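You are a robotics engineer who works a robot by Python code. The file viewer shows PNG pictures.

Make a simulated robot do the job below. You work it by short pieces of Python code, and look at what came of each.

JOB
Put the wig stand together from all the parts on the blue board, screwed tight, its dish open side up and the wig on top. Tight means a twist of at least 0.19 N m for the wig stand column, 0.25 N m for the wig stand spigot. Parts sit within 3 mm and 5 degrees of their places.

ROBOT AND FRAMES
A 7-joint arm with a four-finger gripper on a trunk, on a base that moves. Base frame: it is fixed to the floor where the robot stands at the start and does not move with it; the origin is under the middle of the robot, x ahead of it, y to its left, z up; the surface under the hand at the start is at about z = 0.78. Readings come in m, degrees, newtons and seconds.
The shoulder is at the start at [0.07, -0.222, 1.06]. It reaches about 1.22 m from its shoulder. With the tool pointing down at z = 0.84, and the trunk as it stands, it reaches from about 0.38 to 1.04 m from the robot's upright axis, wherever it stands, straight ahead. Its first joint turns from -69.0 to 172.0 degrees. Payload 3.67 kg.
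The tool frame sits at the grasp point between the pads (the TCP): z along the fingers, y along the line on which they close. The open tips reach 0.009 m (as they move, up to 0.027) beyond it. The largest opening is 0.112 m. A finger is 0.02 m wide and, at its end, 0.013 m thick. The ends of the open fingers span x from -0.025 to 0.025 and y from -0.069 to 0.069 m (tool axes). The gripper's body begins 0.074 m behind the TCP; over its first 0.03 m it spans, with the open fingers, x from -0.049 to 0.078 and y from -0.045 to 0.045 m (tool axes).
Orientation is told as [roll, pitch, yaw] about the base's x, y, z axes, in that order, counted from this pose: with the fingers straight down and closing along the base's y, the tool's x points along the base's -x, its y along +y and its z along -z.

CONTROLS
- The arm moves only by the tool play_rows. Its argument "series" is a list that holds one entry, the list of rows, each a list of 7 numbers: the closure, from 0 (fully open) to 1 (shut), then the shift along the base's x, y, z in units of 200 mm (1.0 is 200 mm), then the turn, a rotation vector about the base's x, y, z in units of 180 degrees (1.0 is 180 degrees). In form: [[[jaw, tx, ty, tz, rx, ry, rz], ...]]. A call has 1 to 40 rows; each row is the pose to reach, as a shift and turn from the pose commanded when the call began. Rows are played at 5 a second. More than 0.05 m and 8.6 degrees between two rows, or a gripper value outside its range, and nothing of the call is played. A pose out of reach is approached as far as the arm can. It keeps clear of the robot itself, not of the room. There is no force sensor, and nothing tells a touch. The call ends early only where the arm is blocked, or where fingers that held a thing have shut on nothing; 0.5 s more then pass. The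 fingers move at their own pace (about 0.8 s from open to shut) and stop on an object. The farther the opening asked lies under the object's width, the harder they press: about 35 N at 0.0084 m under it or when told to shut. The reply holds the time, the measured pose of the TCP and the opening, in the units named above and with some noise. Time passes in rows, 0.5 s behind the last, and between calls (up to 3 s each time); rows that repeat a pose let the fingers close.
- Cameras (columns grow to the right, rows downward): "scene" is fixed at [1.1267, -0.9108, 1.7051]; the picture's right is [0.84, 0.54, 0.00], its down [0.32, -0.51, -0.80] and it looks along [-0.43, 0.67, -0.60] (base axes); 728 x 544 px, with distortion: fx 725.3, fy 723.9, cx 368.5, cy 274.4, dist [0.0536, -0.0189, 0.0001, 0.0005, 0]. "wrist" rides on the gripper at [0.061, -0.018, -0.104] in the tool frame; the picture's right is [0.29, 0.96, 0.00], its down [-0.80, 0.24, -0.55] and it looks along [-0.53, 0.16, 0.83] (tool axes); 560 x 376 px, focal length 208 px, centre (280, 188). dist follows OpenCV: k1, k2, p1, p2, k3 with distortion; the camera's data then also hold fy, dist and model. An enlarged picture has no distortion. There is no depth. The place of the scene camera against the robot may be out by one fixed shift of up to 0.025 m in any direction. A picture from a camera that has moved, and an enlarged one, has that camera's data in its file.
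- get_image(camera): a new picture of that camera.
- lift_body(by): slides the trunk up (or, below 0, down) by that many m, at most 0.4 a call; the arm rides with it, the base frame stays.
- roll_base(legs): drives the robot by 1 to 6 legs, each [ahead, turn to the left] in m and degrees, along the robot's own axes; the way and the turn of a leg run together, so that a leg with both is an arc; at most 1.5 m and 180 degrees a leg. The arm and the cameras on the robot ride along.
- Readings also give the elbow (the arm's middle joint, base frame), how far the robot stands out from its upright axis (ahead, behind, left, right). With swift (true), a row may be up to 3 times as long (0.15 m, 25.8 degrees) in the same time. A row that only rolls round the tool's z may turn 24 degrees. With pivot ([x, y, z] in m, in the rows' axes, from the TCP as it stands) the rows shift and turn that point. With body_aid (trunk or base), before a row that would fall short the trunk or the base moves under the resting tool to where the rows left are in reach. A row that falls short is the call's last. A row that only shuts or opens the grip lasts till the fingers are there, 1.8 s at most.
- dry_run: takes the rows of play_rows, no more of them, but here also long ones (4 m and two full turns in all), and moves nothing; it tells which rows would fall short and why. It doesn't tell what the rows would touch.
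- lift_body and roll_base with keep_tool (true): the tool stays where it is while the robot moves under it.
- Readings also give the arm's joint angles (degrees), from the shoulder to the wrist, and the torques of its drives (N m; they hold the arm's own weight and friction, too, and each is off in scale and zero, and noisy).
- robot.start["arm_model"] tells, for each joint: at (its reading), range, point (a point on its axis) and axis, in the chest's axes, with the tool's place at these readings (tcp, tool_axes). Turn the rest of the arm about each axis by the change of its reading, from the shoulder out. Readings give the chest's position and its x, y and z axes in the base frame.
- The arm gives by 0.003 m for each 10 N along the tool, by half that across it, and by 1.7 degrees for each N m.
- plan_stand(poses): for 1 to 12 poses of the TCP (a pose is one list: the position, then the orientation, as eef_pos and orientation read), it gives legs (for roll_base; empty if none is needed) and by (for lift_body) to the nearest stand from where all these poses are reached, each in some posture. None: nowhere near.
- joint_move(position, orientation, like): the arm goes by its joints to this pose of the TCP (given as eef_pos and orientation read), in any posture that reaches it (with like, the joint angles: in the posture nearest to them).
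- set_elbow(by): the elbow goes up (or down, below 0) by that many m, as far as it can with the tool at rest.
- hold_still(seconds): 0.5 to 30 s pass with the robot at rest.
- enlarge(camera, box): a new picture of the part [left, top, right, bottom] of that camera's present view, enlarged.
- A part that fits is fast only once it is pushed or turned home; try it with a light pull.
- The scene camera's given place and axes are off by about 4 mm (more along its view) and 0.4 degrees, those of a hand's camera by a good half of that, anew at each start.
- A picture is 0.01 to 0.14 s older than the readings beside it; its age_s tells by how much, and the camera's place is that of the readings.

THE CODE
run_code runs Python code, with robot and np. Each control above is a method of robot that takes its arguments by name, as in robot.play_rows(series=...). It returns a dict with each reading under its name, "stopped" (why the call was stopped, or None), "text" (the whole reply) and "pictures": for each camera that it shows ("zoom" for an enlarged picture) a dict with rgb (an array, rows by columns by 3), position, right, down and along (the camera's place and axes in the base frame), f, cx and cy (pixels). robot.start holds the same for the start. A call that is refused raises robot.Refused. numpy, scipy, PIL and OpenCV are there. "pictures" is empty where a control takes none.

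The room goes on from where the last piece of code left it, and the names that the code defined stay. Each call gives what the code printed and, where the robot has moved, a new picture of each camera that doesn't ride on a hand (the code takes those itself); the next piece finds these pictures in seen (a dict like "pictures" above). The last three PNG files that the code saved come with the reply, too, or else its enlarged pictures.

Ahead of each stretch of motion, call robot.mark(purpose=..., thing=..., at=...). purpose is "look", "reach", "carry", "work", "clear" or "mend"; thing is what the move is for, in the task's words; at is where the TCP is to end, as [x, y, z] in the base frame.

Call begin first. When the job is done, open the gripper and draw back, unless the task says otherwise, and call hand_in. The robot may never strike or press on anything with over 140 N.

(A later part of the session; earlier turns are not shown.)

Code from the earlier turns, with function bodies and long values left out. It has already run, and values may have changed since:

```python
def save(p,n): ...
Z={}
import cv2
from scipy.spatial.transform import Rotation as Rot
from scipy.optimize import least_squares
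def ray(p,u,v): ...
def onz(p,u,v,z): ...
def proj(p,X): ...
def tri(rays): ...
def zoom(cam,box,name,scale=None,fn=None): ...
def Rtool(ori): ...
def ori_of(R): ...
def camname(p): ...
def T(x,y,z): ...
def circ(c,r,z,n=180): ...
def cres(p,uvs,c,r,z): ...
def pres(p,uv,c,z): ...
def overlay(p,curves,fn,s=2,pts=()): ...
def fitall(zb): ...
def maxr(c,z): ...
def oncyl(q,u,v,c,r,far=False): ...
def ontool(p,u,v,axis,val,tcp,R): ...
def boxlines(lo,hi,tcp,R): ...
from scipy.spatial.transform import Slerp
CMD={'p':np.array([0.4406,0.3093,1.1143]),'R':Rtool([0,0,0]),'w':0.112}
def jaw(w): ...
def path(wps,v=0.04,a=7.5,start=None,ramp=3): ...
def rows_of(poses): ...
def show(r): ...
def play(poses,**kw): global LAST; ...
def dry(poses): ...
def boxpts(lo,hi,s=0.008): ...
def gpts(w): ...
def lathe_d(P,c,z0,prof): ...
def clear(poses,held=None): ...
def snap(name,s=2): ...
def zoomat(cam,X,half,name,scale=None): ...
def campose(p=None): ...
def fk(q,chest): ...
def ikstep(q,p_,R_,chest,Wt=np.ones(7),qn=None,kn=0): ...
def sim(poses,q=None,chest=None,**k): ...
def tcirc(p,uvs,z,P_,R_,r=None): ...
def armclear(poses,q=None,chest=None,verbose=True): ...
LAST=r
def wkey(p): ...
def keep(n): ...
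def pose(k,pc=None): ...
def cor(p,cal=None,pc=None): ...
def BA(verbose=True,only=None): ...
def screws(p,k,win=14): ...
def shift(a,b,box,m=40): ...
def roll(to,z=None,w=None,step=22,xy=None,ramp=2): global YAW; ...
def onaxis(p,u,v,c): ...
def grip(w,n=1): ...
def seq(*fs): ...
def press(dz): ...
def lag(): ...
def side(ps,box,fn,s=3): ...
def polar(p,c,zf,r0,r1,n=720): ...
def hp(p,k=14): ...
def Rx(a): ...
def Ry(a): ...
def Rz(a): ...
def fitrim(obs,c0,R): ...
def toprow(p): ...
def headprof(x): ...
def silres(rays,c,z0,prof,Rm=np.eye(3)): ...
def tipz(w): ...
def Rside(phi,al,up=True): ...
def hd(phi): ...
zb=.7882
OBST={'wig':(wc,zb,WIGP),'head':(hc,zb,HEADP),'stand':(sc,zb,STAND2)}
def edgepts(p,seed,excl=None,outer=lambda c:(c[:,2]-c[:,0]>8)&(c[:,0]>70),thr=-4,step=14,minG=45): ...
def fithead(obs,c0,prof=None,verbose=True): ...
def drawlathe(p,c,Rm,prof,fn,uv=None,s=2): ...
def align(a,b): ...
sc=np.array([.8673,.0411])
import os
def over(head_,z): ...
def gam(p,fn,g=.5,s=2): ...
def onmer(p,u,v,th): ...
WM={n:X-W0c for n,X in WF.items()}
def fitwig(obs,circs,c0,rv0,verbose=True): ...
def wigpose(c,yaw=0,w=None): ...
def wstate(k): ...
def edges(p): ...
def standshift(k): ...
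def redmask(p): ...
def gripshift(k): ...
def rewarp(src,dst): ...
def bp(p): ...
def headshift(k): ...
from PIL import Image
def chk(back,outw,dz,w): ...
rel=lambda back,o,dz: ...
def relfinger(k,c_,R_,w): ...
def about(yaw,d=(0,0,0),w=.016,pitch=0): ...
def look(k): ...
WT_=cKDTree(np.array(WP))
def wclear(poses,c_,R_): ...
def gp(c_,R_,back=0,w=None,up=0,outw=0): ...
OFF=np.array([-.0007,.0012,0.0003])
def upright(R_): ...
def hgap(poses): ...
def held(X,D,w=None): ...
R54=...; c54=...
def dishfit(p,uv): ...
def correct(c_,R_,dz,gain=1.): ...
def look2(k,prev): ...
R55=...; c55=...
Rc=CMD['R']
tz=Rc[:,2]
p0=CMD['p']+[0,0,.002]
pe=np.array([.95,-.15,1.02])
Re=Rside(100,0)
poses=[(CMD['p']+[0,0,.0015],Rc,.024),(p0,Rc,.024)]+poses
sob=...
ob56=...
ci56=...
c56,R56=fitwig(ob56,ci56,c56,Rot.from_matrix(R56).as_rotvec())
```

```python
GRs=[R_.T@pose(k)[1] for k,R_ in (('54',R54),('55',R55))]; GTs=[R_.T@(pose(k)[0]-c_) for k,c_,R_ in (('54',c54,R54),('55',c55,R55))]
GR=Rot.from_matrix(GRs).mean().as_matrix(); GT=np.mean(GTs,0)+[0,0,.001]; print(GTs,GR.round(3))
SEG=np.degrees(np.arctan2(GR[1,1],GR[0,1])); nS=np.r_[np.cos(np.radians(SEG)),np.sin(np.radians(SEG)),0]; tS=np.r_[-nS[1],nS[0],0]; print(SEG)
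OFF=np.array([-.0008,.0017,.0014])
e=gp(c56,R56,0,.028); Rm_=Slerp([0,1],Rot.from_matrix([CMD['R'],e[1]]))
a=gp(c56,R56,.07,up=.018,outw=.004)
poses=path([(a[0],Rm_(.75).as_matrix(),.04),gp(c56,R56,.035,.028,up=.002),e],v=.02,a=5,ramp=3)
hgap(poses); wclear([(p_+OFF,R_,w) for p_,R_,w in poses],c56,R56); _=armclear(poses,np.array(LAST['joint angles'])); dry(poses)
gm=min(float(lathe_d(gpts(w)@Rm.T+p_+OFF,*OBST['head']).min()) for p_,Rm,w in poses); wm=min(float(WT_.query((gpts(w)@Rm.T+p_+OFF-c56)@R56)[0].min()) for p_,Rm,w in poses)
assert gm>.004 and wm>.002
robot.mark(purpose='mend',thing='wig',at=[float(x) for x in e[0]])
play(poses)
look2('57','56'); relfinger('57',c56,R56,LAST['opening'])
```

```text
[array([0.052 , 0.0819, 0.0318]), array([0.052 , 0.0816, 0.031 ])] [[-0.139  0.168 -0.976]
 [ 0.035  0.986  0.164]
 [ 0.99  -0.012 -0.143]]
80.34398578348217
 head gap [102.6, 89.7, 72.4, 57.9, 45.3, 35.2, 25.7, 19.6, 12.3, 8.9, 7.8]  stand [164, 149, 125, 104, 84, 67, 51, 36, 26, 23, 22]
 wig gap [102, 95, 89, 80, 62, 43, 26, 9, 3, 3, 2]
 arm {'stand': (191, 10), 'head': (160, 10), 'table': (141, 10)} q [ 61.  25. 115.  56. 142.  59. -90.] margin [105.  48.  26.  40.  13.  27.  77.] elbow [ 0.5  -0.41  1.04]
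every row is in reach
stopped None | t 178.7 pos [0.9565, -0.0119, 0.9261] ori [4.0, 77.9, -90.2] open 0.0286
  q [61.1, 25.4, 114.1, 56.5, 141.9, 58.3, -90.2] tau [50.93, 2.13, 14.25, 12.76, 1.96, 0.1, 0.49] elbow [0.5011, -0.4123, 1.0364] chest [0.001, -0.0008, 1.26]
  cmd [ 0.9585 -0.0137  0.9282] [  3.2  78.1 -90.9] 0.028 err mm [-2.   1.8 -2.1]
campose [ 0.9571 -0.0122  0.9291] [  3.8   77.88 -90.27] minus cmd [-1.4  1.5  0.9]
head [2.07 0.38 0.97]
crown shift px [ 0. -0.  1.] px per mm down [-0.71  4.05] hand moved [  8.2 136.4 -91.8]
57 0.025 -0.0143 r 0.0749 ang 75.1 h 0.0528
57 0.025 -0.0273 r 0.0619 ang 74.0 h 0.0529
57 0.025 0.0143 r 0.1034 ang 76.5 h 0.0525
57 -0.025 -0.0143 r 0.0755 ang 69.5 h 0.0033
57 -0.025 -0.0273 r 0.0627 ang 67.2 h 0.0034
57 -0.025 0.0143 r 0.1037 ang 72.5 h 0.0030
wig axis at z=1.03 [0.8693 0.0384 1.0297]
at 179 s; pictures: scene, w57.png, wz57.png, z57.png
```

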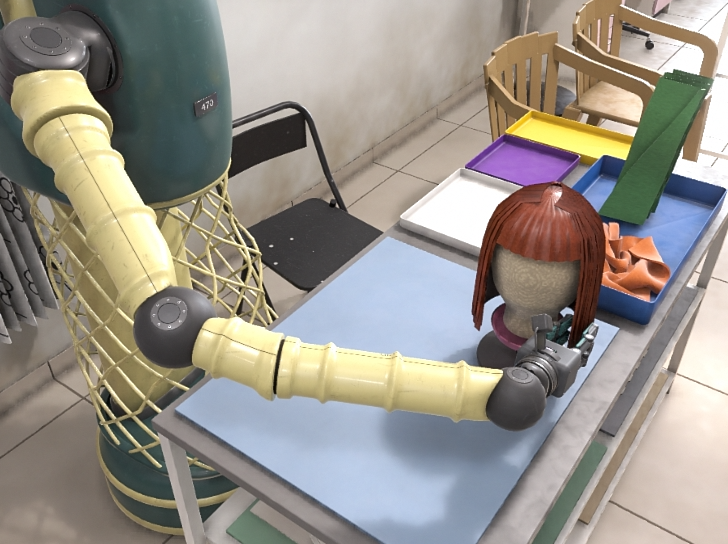

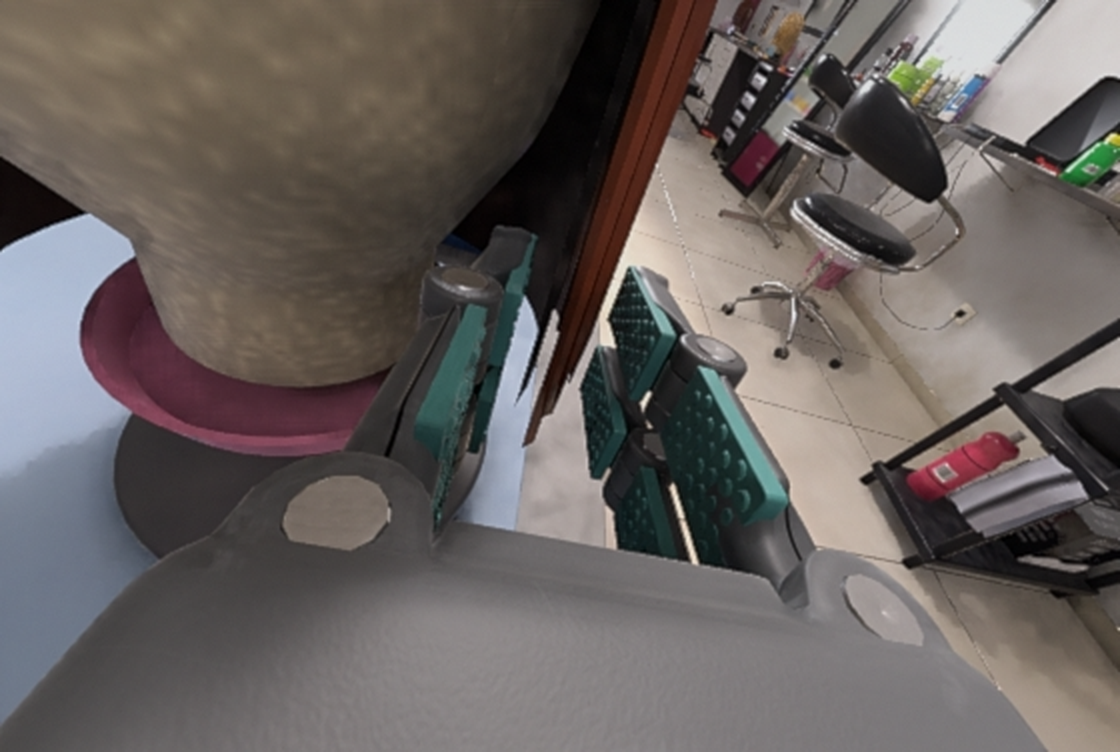

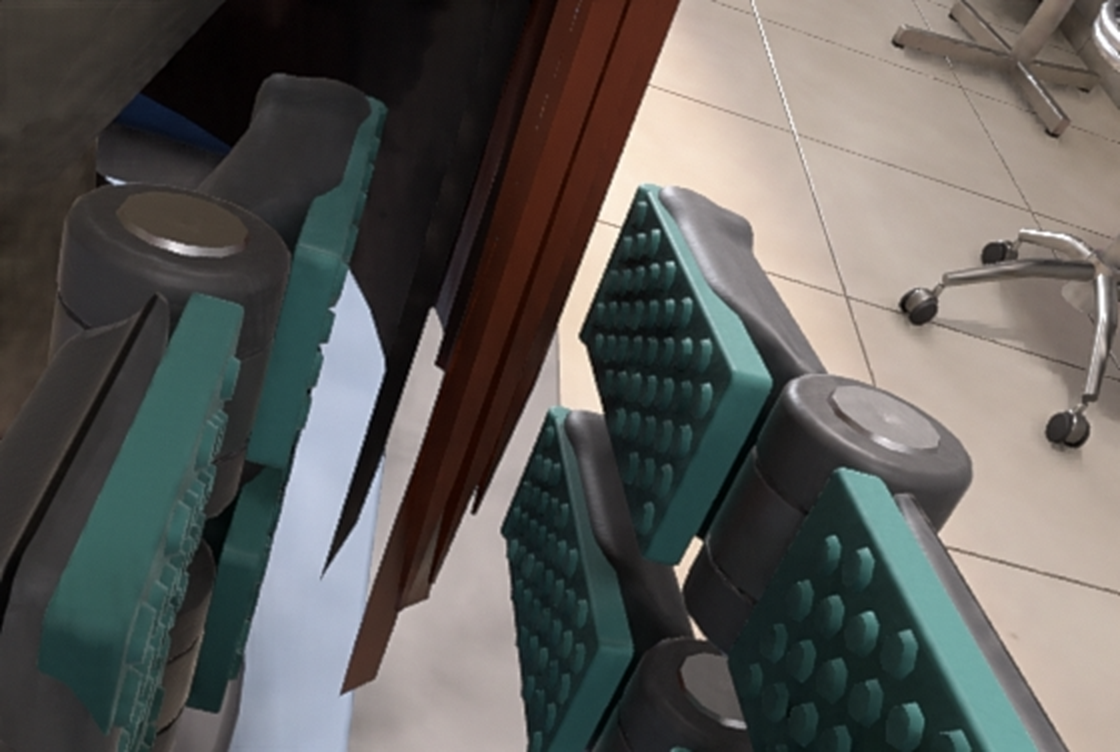

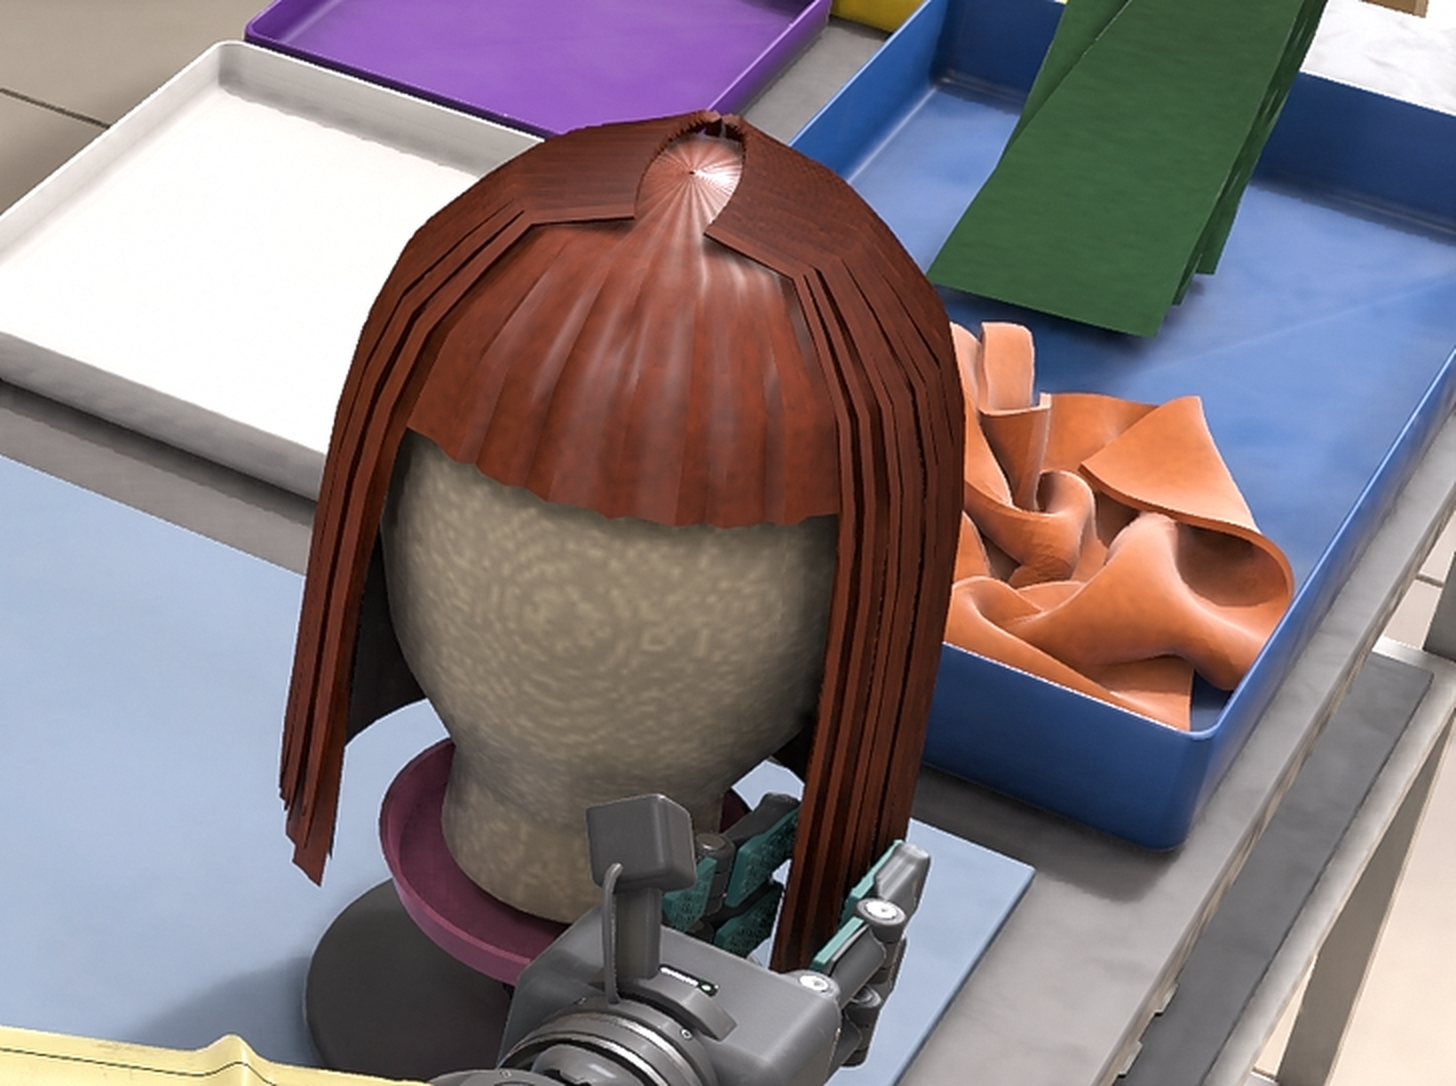

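```python
play([(CMD['p'],CMD['R'],.016),(CMD['p'],CMD['R'],0.)])
assert .006<LAST['opening']<.013
X=c56+R56[:,2]*.138; D=upright(R56)@R56.T
Xn=np.array([.8678,.0401,X[2]+.002])
e=(Xn+D@(CMD['p']-X),D@CMD['R'],None)
Dh=Rot.from_rotvec(Rot.from_matrix(D).as_rotvec()*.25).as_matrix()
m=(X+np.array([-.0005,.001,.002])+Dh@(CMD['p']-X),Dh@CMD['R'],None)
poses=path([m,e],v=.004,a=1.3,ramp=2); hgap(poses)
robot.mark(purpose='mend',thing='wig',at=[float(x) for x in e[0]])
play(poses)
look2('58','57')
```

```text
stopped None | t 180.2 pos [0.9573, -0.0108, 0.9282] ori [3.9, 78.1, -90.4] open 0.0097
  q [61.1, 25.2, 114.2, 56.2, 142.0, 58.4, -90.2] tau [48.94, 2.51, 12.91, 13.26, 1.3, 0.15, 0.5] elbow [0.5005, -0.4157, 1.0408] chest [0.0008, -0.0008, 1.26]
  cmd [ 0.9585 -0.0137  0.9282] [  3.2  78.1 -90.9] 0.0 err mm [-1.2  2.9 -0. ]
 head gap [16.3, 14.6, 13.8, 13.8]  stand [27, 26, 24, 22]
stopped None | t 181.5 pos [0.9531, -0.0032, 0.9257] ori [-1.3, 81.2, -95.5] open 0.0097
  q [59.6, 24.3, 115.9, 55.7, 143.9, 58.8, -91.5] tau [49.34, 1.59, 15.27, 13.26, 2.4, 0.18, 0.7] elbow [0.5008, -0.4058, 1.0235] chest [0.0011, -0.0008, 1.26]
  cmd [ 0.955  -0.0052  0.9254] [ -4.6  81.8 -98.6] 0.0 err mm [-1.9  2.   0.3]
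campose [ 0.954  -0.0048  0.9265] [ -1.61  81.24 -95.65] minus cmd [-1.1  0.4  1.1]
head [2.07 0.32 0.97]
crown shift px [-6.87  5.88  0.9 ] px per mm down [-0.71  4.05] hand moved [-3.1  7.3 -2.6]
at 181 s; pictures: scene, w58.png, wz58.png, z58.png
```

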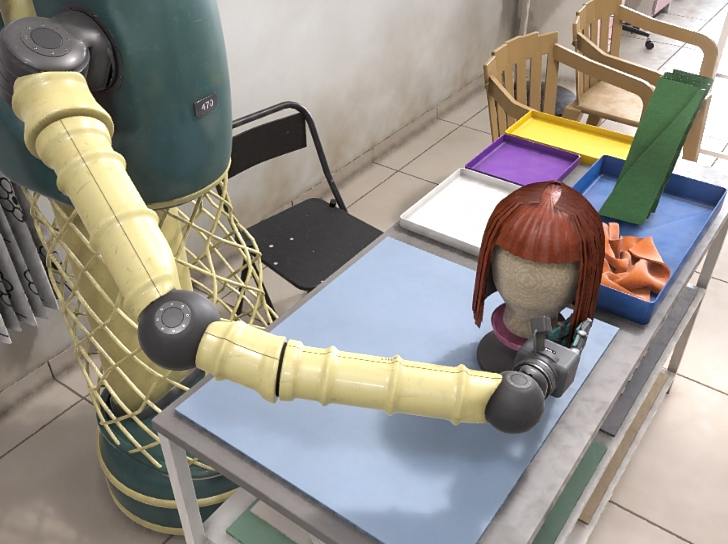

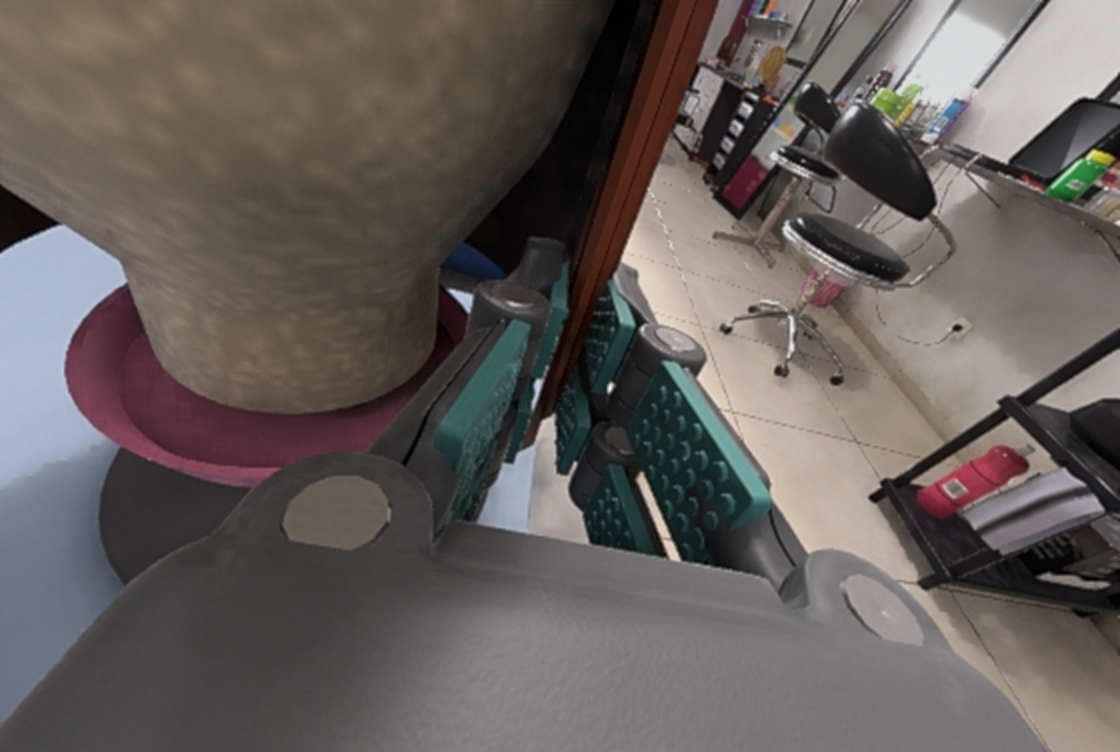

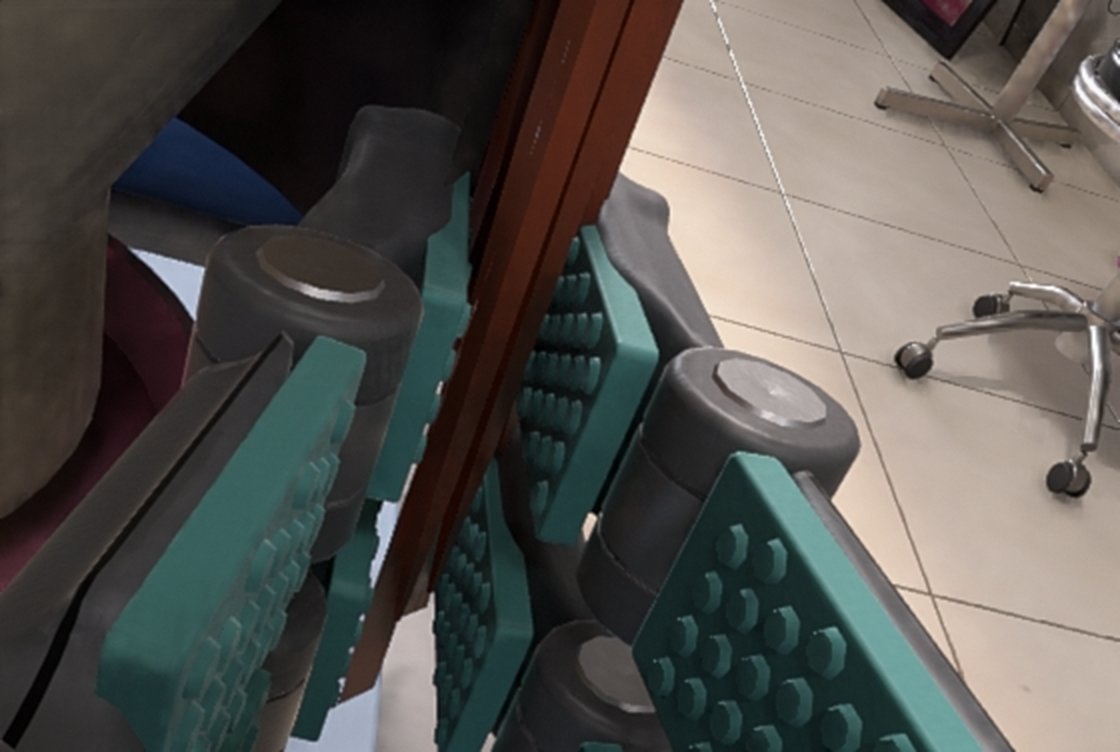

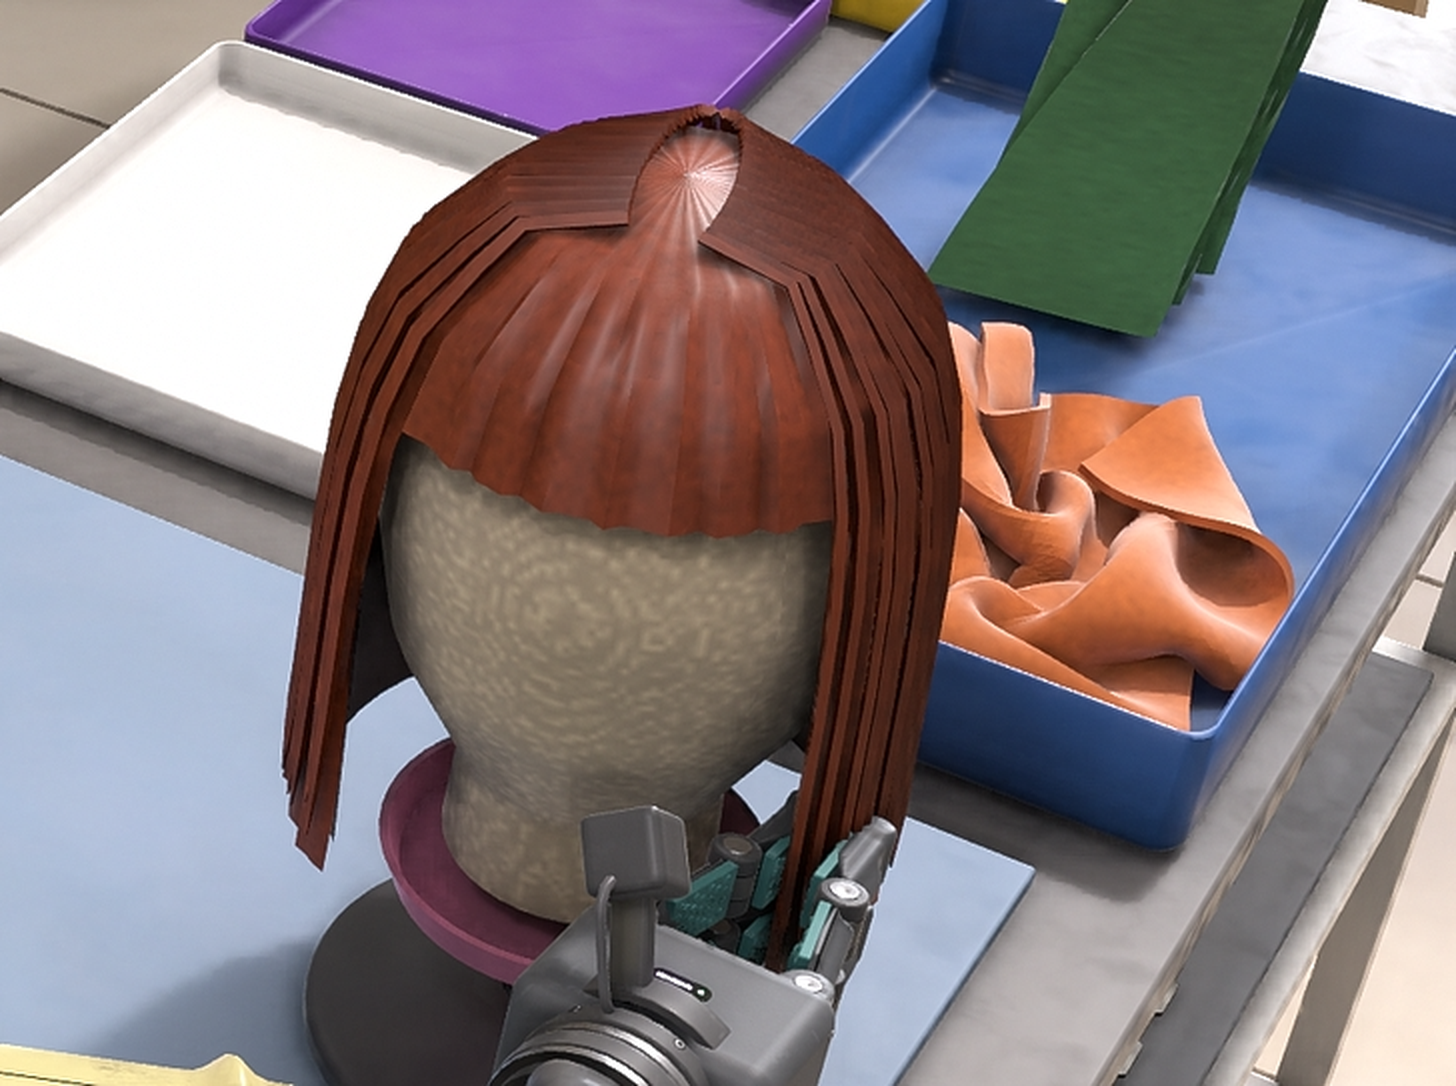

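```python
def avgpose(k,n=25):
    L=[campose(robot.get_image(camera='wrist')['pictures']['wrist']) for i in range(n)]
    print('spread',np.std([l[0] for l in L],0))
avgpose('58',3)
def track(k0,k1,pts,win=25):
    g=lambda p:cv2.cvtColor(p['rgb'],cv2.COLOR_RGB2GRAY)
    a=(np.array(pts,np.float32)/2-.5).reshape(-1,1,2); b,st,er=cv2.calcOpticalFlowPyrLK(g(Z[k0]),g(Z[k1]),a,None,winSize=(win,win),maxLevel=2)
    return (b[:,0]+.5)*2
names=['top','F1','F2','F3','F4','F5','F6','F7','F8','Rb']
p54=[(692,178),(407,433),(456,471),(503,495),(543,512),(604,529),(670,537),(718,538),(779,532),(331,873)]
t58=track('z54','z58',p54,15); print((t58-p54).round(1).tolist())
# camera place from the head's grain: head is fixed in 54, 56, 57, 58
HPm=np.array(OBST['head'][2])[1:]
def onhead(q,u,v):
    o,d=ray(q,u,v); t=np.linspace(.03,.3,2700); X=o+t[:,None]*d
    ins=(np.linalg.norm(X[:,:2]-sc[:2]-[.0004,0],axis=1)<np.interp(X[:,2]-.881,HPm[:,0],HPm[:,1]))&(X[:,2]>.881)
    return X[ins.argmax()] if ins.sum()>300 else None
def camfix(k0,k1):
    q0,q1=cor(Z['w'+k0]),cor(Z['w'+k1])
    UV=[(u+.5,v+.5) for u in range(6,290,2) for v in range(6,210,2)]; XX=[onhead(q0,u,v) for u,v in UV]
    UV=np.array([a for a,b in zip(UV,XX) if b is not None]); XX=np.array([b for b in XX if b is not None])
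    def hpz(p):
        g=np.log(cv2.cvtColor(p['rgb'],cv2.COLOR_RGB2GRAY).astype(np.float32)+5); return np.clip(cv2.GaussianBlur(g,(0,0),1.)-cv2.GaussianBlur(g,(0,0),4),-.06,.06)
    from scipy.ndimage import map_coordinates as mc
    A,B=hpz(Z['w'+k0]),hpz(Z['w'+k1]); a=mc(A,(UV-.5).T[::-1],order=1)
    def f(x):
        uv=proj(q1,XX-(x-10)*1e-3); return mc(B,(uv-.5).T[::-1],order=1,mode='nearest')-a
    best=min((least_squares(f,np.array(s0)+10.,diff_step=.005) for s0 in [(0,0,0),(1,1,1),(-1,-1,-1),(1,-1,0),(-1,1,0),(0,0,1.5),(0,0,-1.5)]),key=lambda s:s.cost)
    print(k0,'->',k1,'camera correction mm',(best.x-10).round(2),'corr',np.corrcoef(best.fun+a,a)[0,1].round(2)); return (best.x-10)*1e-3
d57=camfix('58','57'); d54=camfix('58','54')
c58,R58=fitwig([(Z['z58'],dict(zip(names,t58))),(Z['wz58'],{'Lb':(339,704)})],
   [(Z['w58'],[(0,251),(25,238),(58,225)]),(Z['wz58'],[(178,117),(215,143),(260,179),(300,216)]),(Z['z58'],[(346,723),(378,697),(413,676),(792,742),(803,754)])],c54,Rot.from_matrix(R54).as_rotvec())
P57,Rt57=pose('57'); P58,Rt58=pose('58')
print('rigid from 57',P58+Rt58@Rt57.T@(c56-P57)-d57,(Rt58@Rt57.T@R56)[:,2])
P54,Rt54=pose('54'); print('rigid from 54',P58+Rt58@Rt54.T@(c54-P54)-d54,(Rt58@Rt54.T@R54)[:,2])
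o,d=ray(cor(Z['z58']),*(t58[0]/2))
for z in (1.139,1.14,1.141,1.142,1.143): print(o+d*(z-o[2])/d[2])
```

```text
spread [0. 0. 0.]
[[-1.8, -0.5], [-4.1, -1.9], [-9.6, -0.6], [-2.7, 0.9], [-2.6, 2.3], [-2.4, 3.3], [-3.8, 3.2], [-1.7, 2.6], [-1.4, 4.7], [-7.9, -1.4]]
58 -> 57 camera correction mm [ 0.28 -1.7  -0.18] corr 0.84
58 -> 54 camera correction mm [-0.89 -1.17 -0.22] corr 0.85
wig bottom [0.8681 0.0384 0.8942] axis [-0.0044  0.004   1.    ] tilt 0.34 yaw -84.5 top [0.867  0.0394 1.1412] max 1.0
rigid from 57 [0.8681 0.0406 0.8941] [-0.0044  0.0056  1.    ]
rigid from 54 [0.8684 0.0395 0.894 ] [-0.0068  0.0077  0.9999]
[0.8658 0.0431 1.139 ]
[0.8663 0.0414 1.14  ]
[0.8667 0.0398 1.141 ]
[0.8672 0.0381 1.142 ]
[0.8677 0.0364 1.143 ]
at 181 s; pictures: none, as the robot has not moved
```

```python
p1=CMD['p']+[.0005,-.0012,-.0005]; p2=CMD['p']+[.0005,-.0012,-.0026]
play([(p1,CMD['R'],0.),(p2,CMD['R'],0.)])
look2('59','58'); d58=camfix('59','58')
P59,Rt59=pose('59')
for nm,c_,R_ in (('57',np.array([0.8681,0.0406,0.8941]),Rt58@Rt57.T@R56),('54',np.array([0.8684,0.0395,0.894]),Rt58@Rt54.T@R54)):
    c=P59+Rt59@Rt58.T@(c_-P58)-d58; a=(Rt59@Rt58.T@R_)[:,2]; print('rigid from',nm,c,a,'top',c+a*.247)
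os.remove('wz59.png')
```

```text
stopped None | t 182.3 pos [0.9542, -0.0046, 0.9245] ori [-2.5, 81.4, -96.6] open 0.0097
  q [59.4, 24.2, 116.1, 55.3, 144.1, 59.2, -91.7] tau [50.24, 0.69, 15.14, 14.66, 2.13, 0.33, 0.61] elbow [0.5026, -0.4031, 1.026] chest [0.0011, -0.0007, 1.26]
  cmd [ 0.9555 -0.0064  0.9228] [ -4.6  81.8 -98.6] 0.0 err mm [-1.3  1.8  1.7]
campose [ 0.9559 -0.0043  0.9247] [ -2.22  81.46 -96.24] minus cmd [0.3 2.1 1.9]
head [2.14 0.2  0.97]
crown shift px [-2.87 13.86  0.99] px per mm down [-0.71  4.05] hand moved [ 1.9  0.5 -1.9]
59 -> 58 camera correction mm [1.68 1.41 0.54] corr 0.86
rigid from 57 [0.8683 0.0398 0.892 ] [-0.0032  0.0015  1.    ] top [0.8675 0.0402 1.139 ]
rigid from 54 [0.8686 0.0387 0.8919] [-0.0056  0.0036  1.    ] top [0.8672 0.0396 1.1389]
at 182 s; pictures: scene, w59.png, z59.png
```

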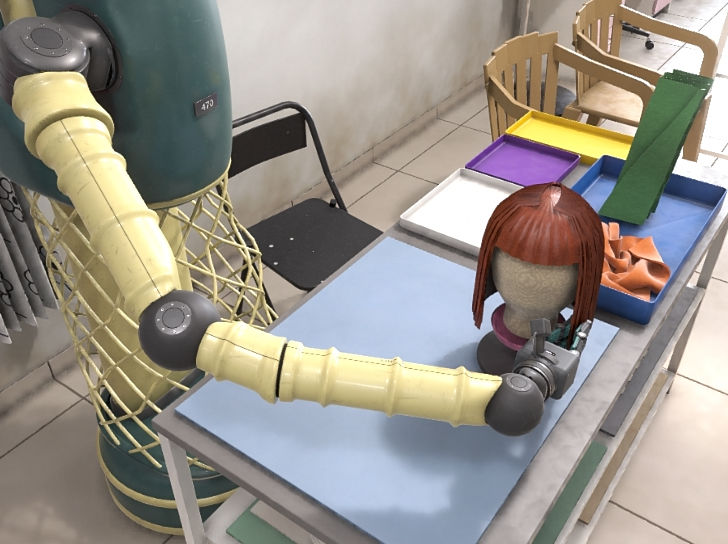

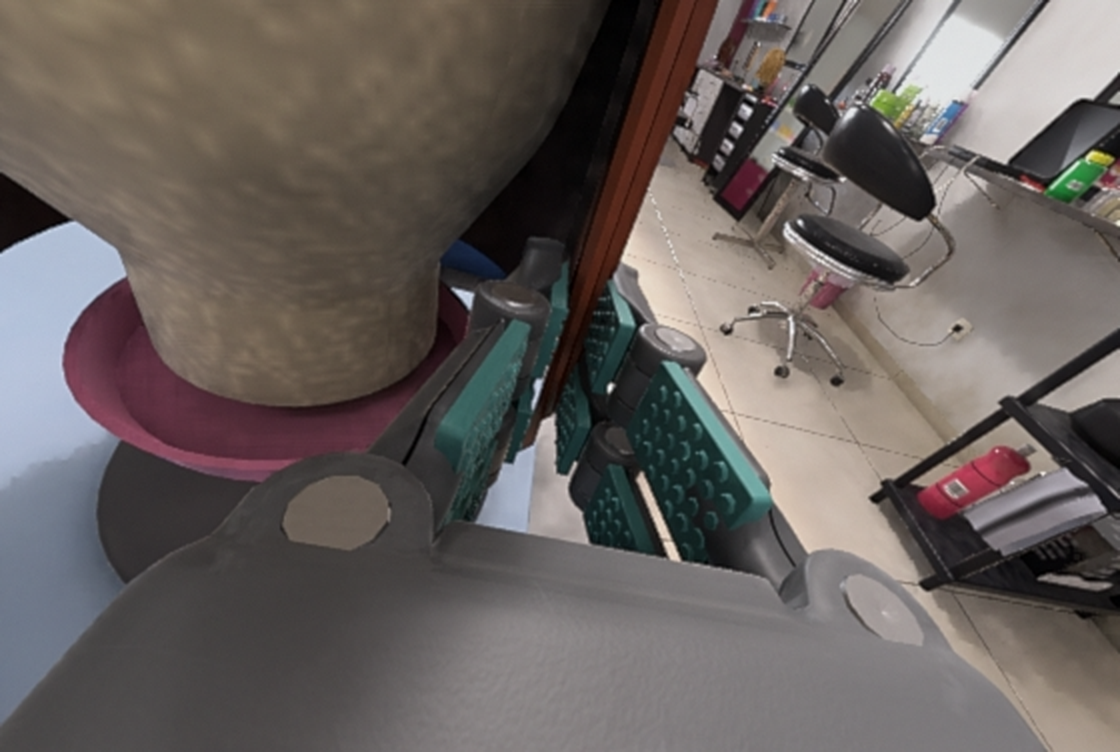

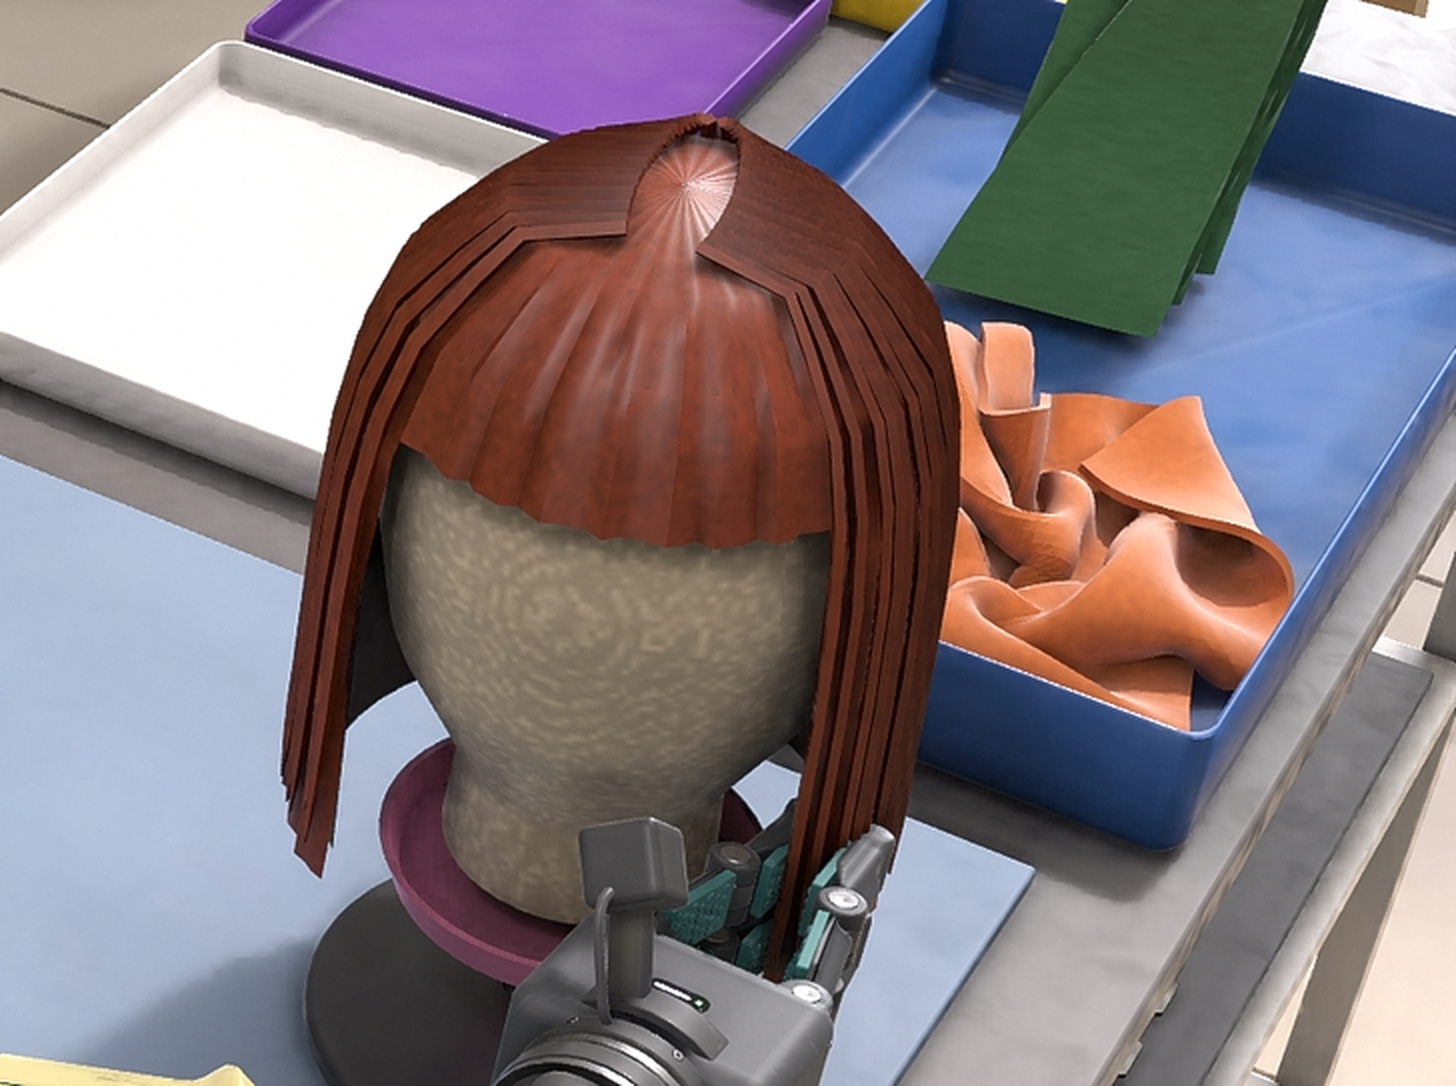

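```python
Rc=CMD['R']; tz=Rc[:,2]; p0=CMD['p']+[0,0,-.0012]
pe=np.array([.95,-.19,1.02]); Re=Rside(100,0)
poses=path([(p0-tz*.042,Rc,.026),(p0-tz*.08+np.array([.004,0,.012]),Slerp([0,1],Rot.from_matrix([Rc,Re]))(.25).as_matrix(),.045),(pe,Re,.112)],start=(p0,Rc,.026),v=.022,a=5,ramp=3)
hgap(poses); _=armclear(poses,np.array(LAST['joint angles'])); dry(poses)
robot.mark(purpose='clear',thing='wig',at=[float(x) for x in pe])
play([(p0,Rc,0.),(p0,Rc,0.),(p0,Rc,.026)])
assert LAST['opening']>.02
play(poses)
keep('60'); print('head',headshift('60')); snap('w60'); zoom('scene',[420,160,700,370],'z60',2); zoom('scene',[505,175,605,250],'t60',2); os.remove('t60.png')
```

```text
head gap [7.9, 11.0, 19.0, 25.5, 36.8, 51.0, 67.2, 85.1, 104.3, 126.0, 141.1, 148.7]  stand [17, 20, 30, 45, 63, 83, 104, 127, 152, 177, 194, 203]
 arm {'stand': (184, 0), 'head': (166, 0), 'table': (120, 0)} q [ 66.  28. 120.  39. 152.  93. -95.] margin [104.  47.  27.  37.  12.  22.  77.] elbow [ 0.51 -0.44  1.08]
every row is in reach
stopped None | t 183.3 pos [0.9545, -0.0029, 0.9228] ori [-3.0, 81.5, -97.0] open 0.0261
  q [59.4, 24.0, 116.1, 55.0, 144.1, 59.3, -91.8] tau [49.44, 1.4, 13.83, 15.89, 1.92, 0.16, 0.47] elbow [0.5008, -0.4024, 1.0246] chest [0.0009, -0.0008, 1.26]
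  cmd [ 0.9555 -0.0064  0.9216] [ -4.6  81.8 -98.6] 0.026 err mm [-1.   3.5  1.2]
stopped None | t 186.1 pos [0.9487, -0.1877, 1.0196] ori [-12.6, 89.7, -92.8] open 0.112
  q [65.3, 27.8, 121.3, 40.3, 151.3, 92.1, -94.8] tau [51.94, 3.53, 11.98, 14.23, 2.05, 0.44, 0.38] elbow [0.5074, -0.4379, 1.0788] chest [0.0013, -0.001, 1.26]
  cmd [ 0.95 -0.19  1.02] [80. 90.  0.] 0.112 err mm [-1.3  2.3 -0.4]
campose [ 0.9501 -0.1875  1.0204] [-11.34  89.69 -91.51] minus cmd [0.1 2.5 0.4]
head [2.07 0.37 0.97]
at 186 s; pictures: scene, w60.png, z60.png
```

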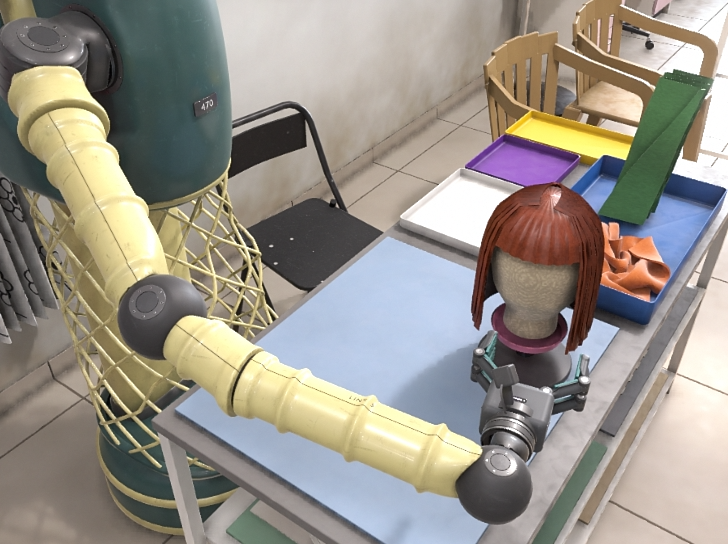

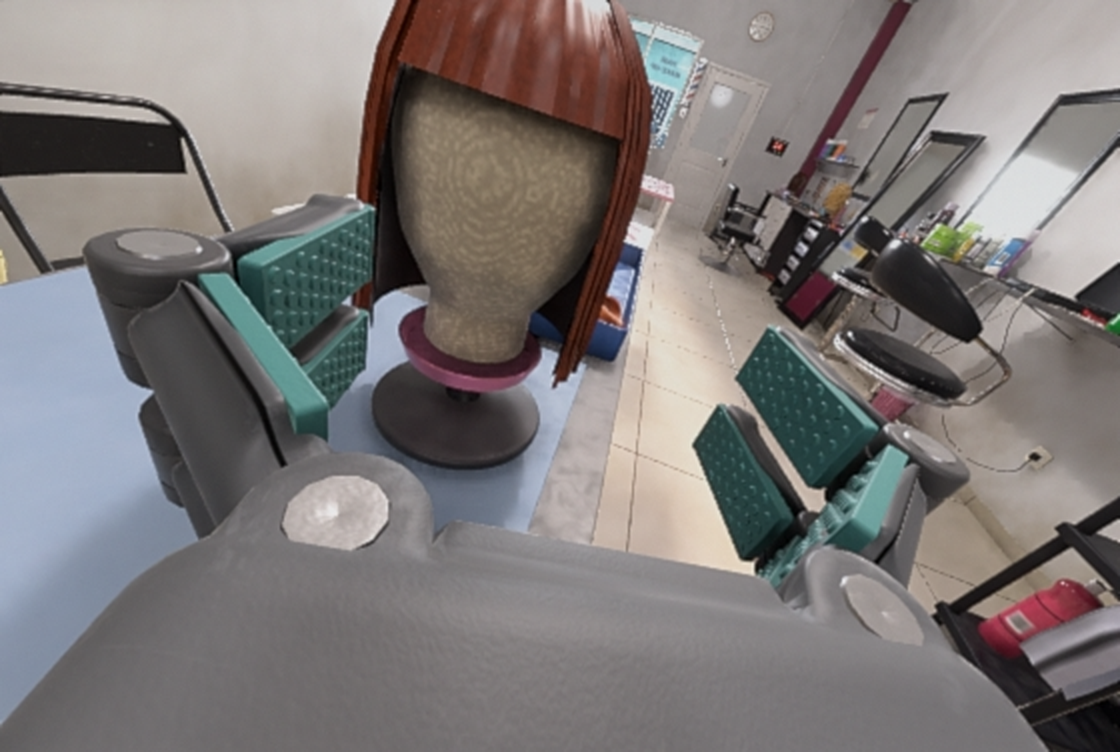

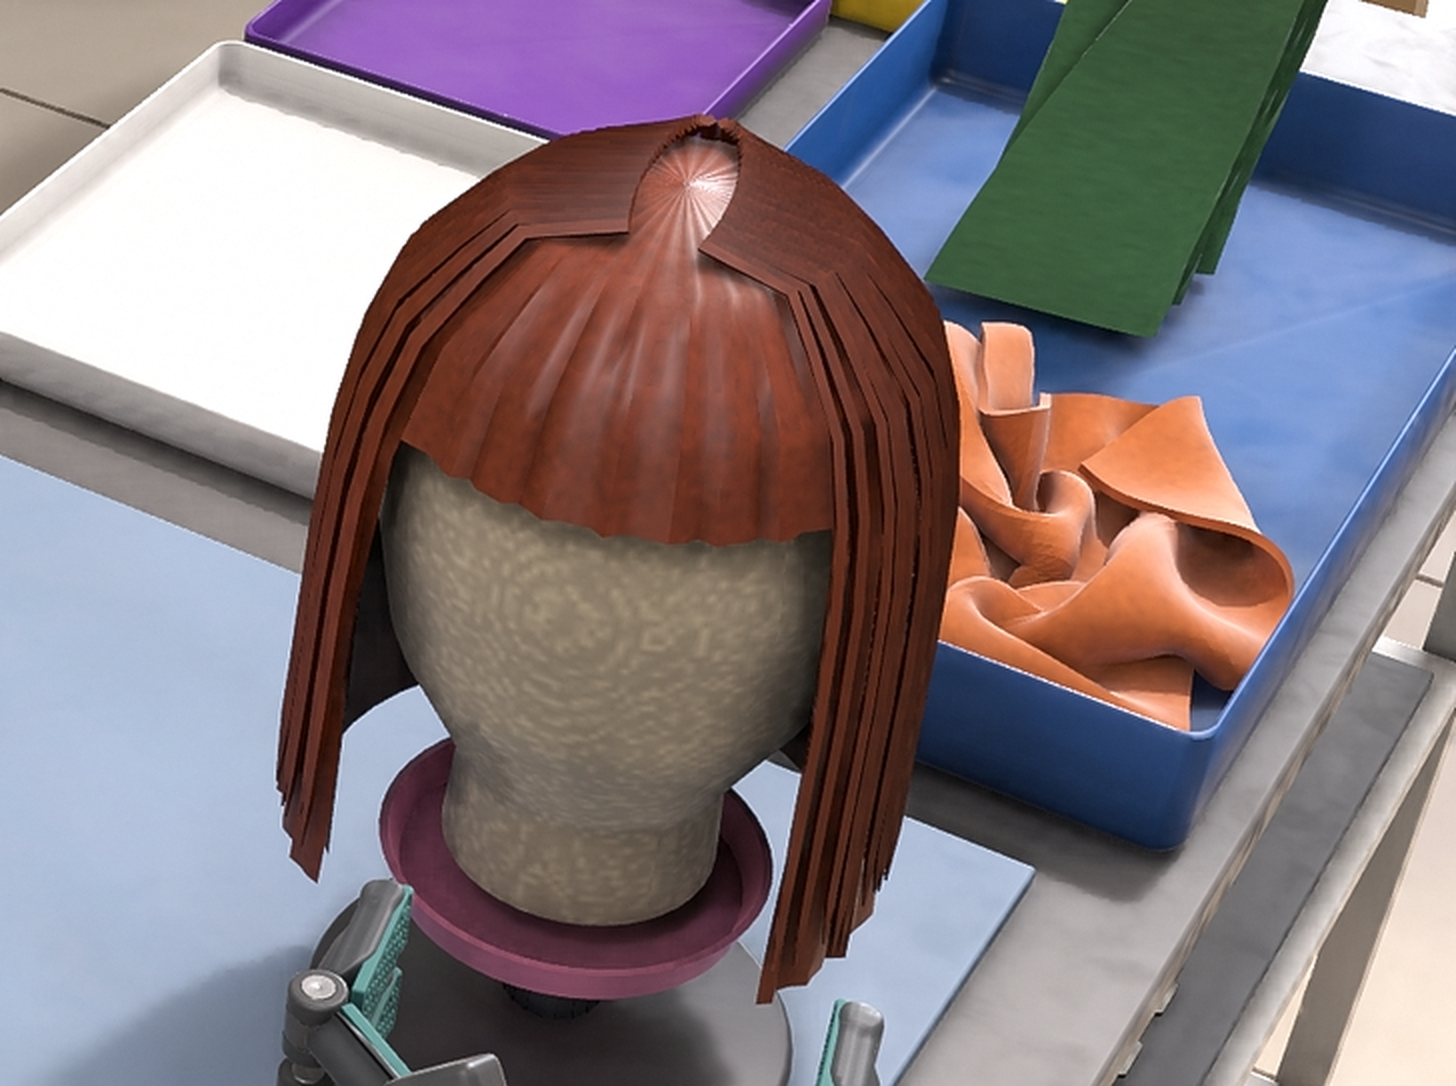

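```python
zoom('wrist',[170,10,330,117],'wa60',2)
zoom('wrist',[165,130,325,237],'wb60',2)
zoom('scene',[462,275,602,380],'zb60',2)
sob=(Z['z60'],{'top':(688,186),'F1':(401,441),'F2':(450,478),'F3':(497,503),'F4':(538,519),'F5':(600,537),'F6':(666,545),'F7':(714,546),'F8':(775,541),'Rb':(317,883),'Lb':(756,1004)})
c60,R60=fitwig([sob],[(Z['z60'],[(342,735),(377,707),(418,686),(782,749),(802,763)])],c55,Rot.from_matrix(R55).as_rotvec())
for n in WM:
    X=R60@WM[n]+c60
    print(n,(proj(cor(Z['wa60']),X)[0]*2).round(0),(proj(cor(Z['wb60']),X)[0]*2).round(0),(proj(cor(Z['zb60']),X)[0]*2).round(0))
```

```text
wig bottom [0.8688 0.035  0.8909] axis [-0.0077  0.0204  0.9998] tilt 1.25 yaw -84.6 top [0.8669 0.04   1.1379] max 1.9
top [ 731. -177.] [  766. -1017.] [ 931. -815.]
F5 [595. 289.] [ 630. -551.] [ 747. -112.]
F6 [727. 334.] [ 762. -506.] [885. -98.]
F7 [812. 363.] [ 847. -477.] [983. -93.]
Rb [  79. 1129.] [114. 289.] [184. 576.]
Lb [ 738. 1288.] [773. 448.] [1067.  809.]
Ln [ 733. 1262.] [768. 422.] [1080.  763.]
F1 [181. 141.] [ 216. -699.] [ 347. -312.]
F2 [275. 176.] [ 310. -664.] [ 442. -235.]
F3 [382. 214.] [ 417. -626.] [ 543. -183.]
F4 [467. 244.] [ 502. -596.] [ 623. -149.]
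F8 [913. 397.] [ 948. -443.] [1111. -101.]
at 186 s; pictures: wa60.png, wb60.png, zb60.png
```

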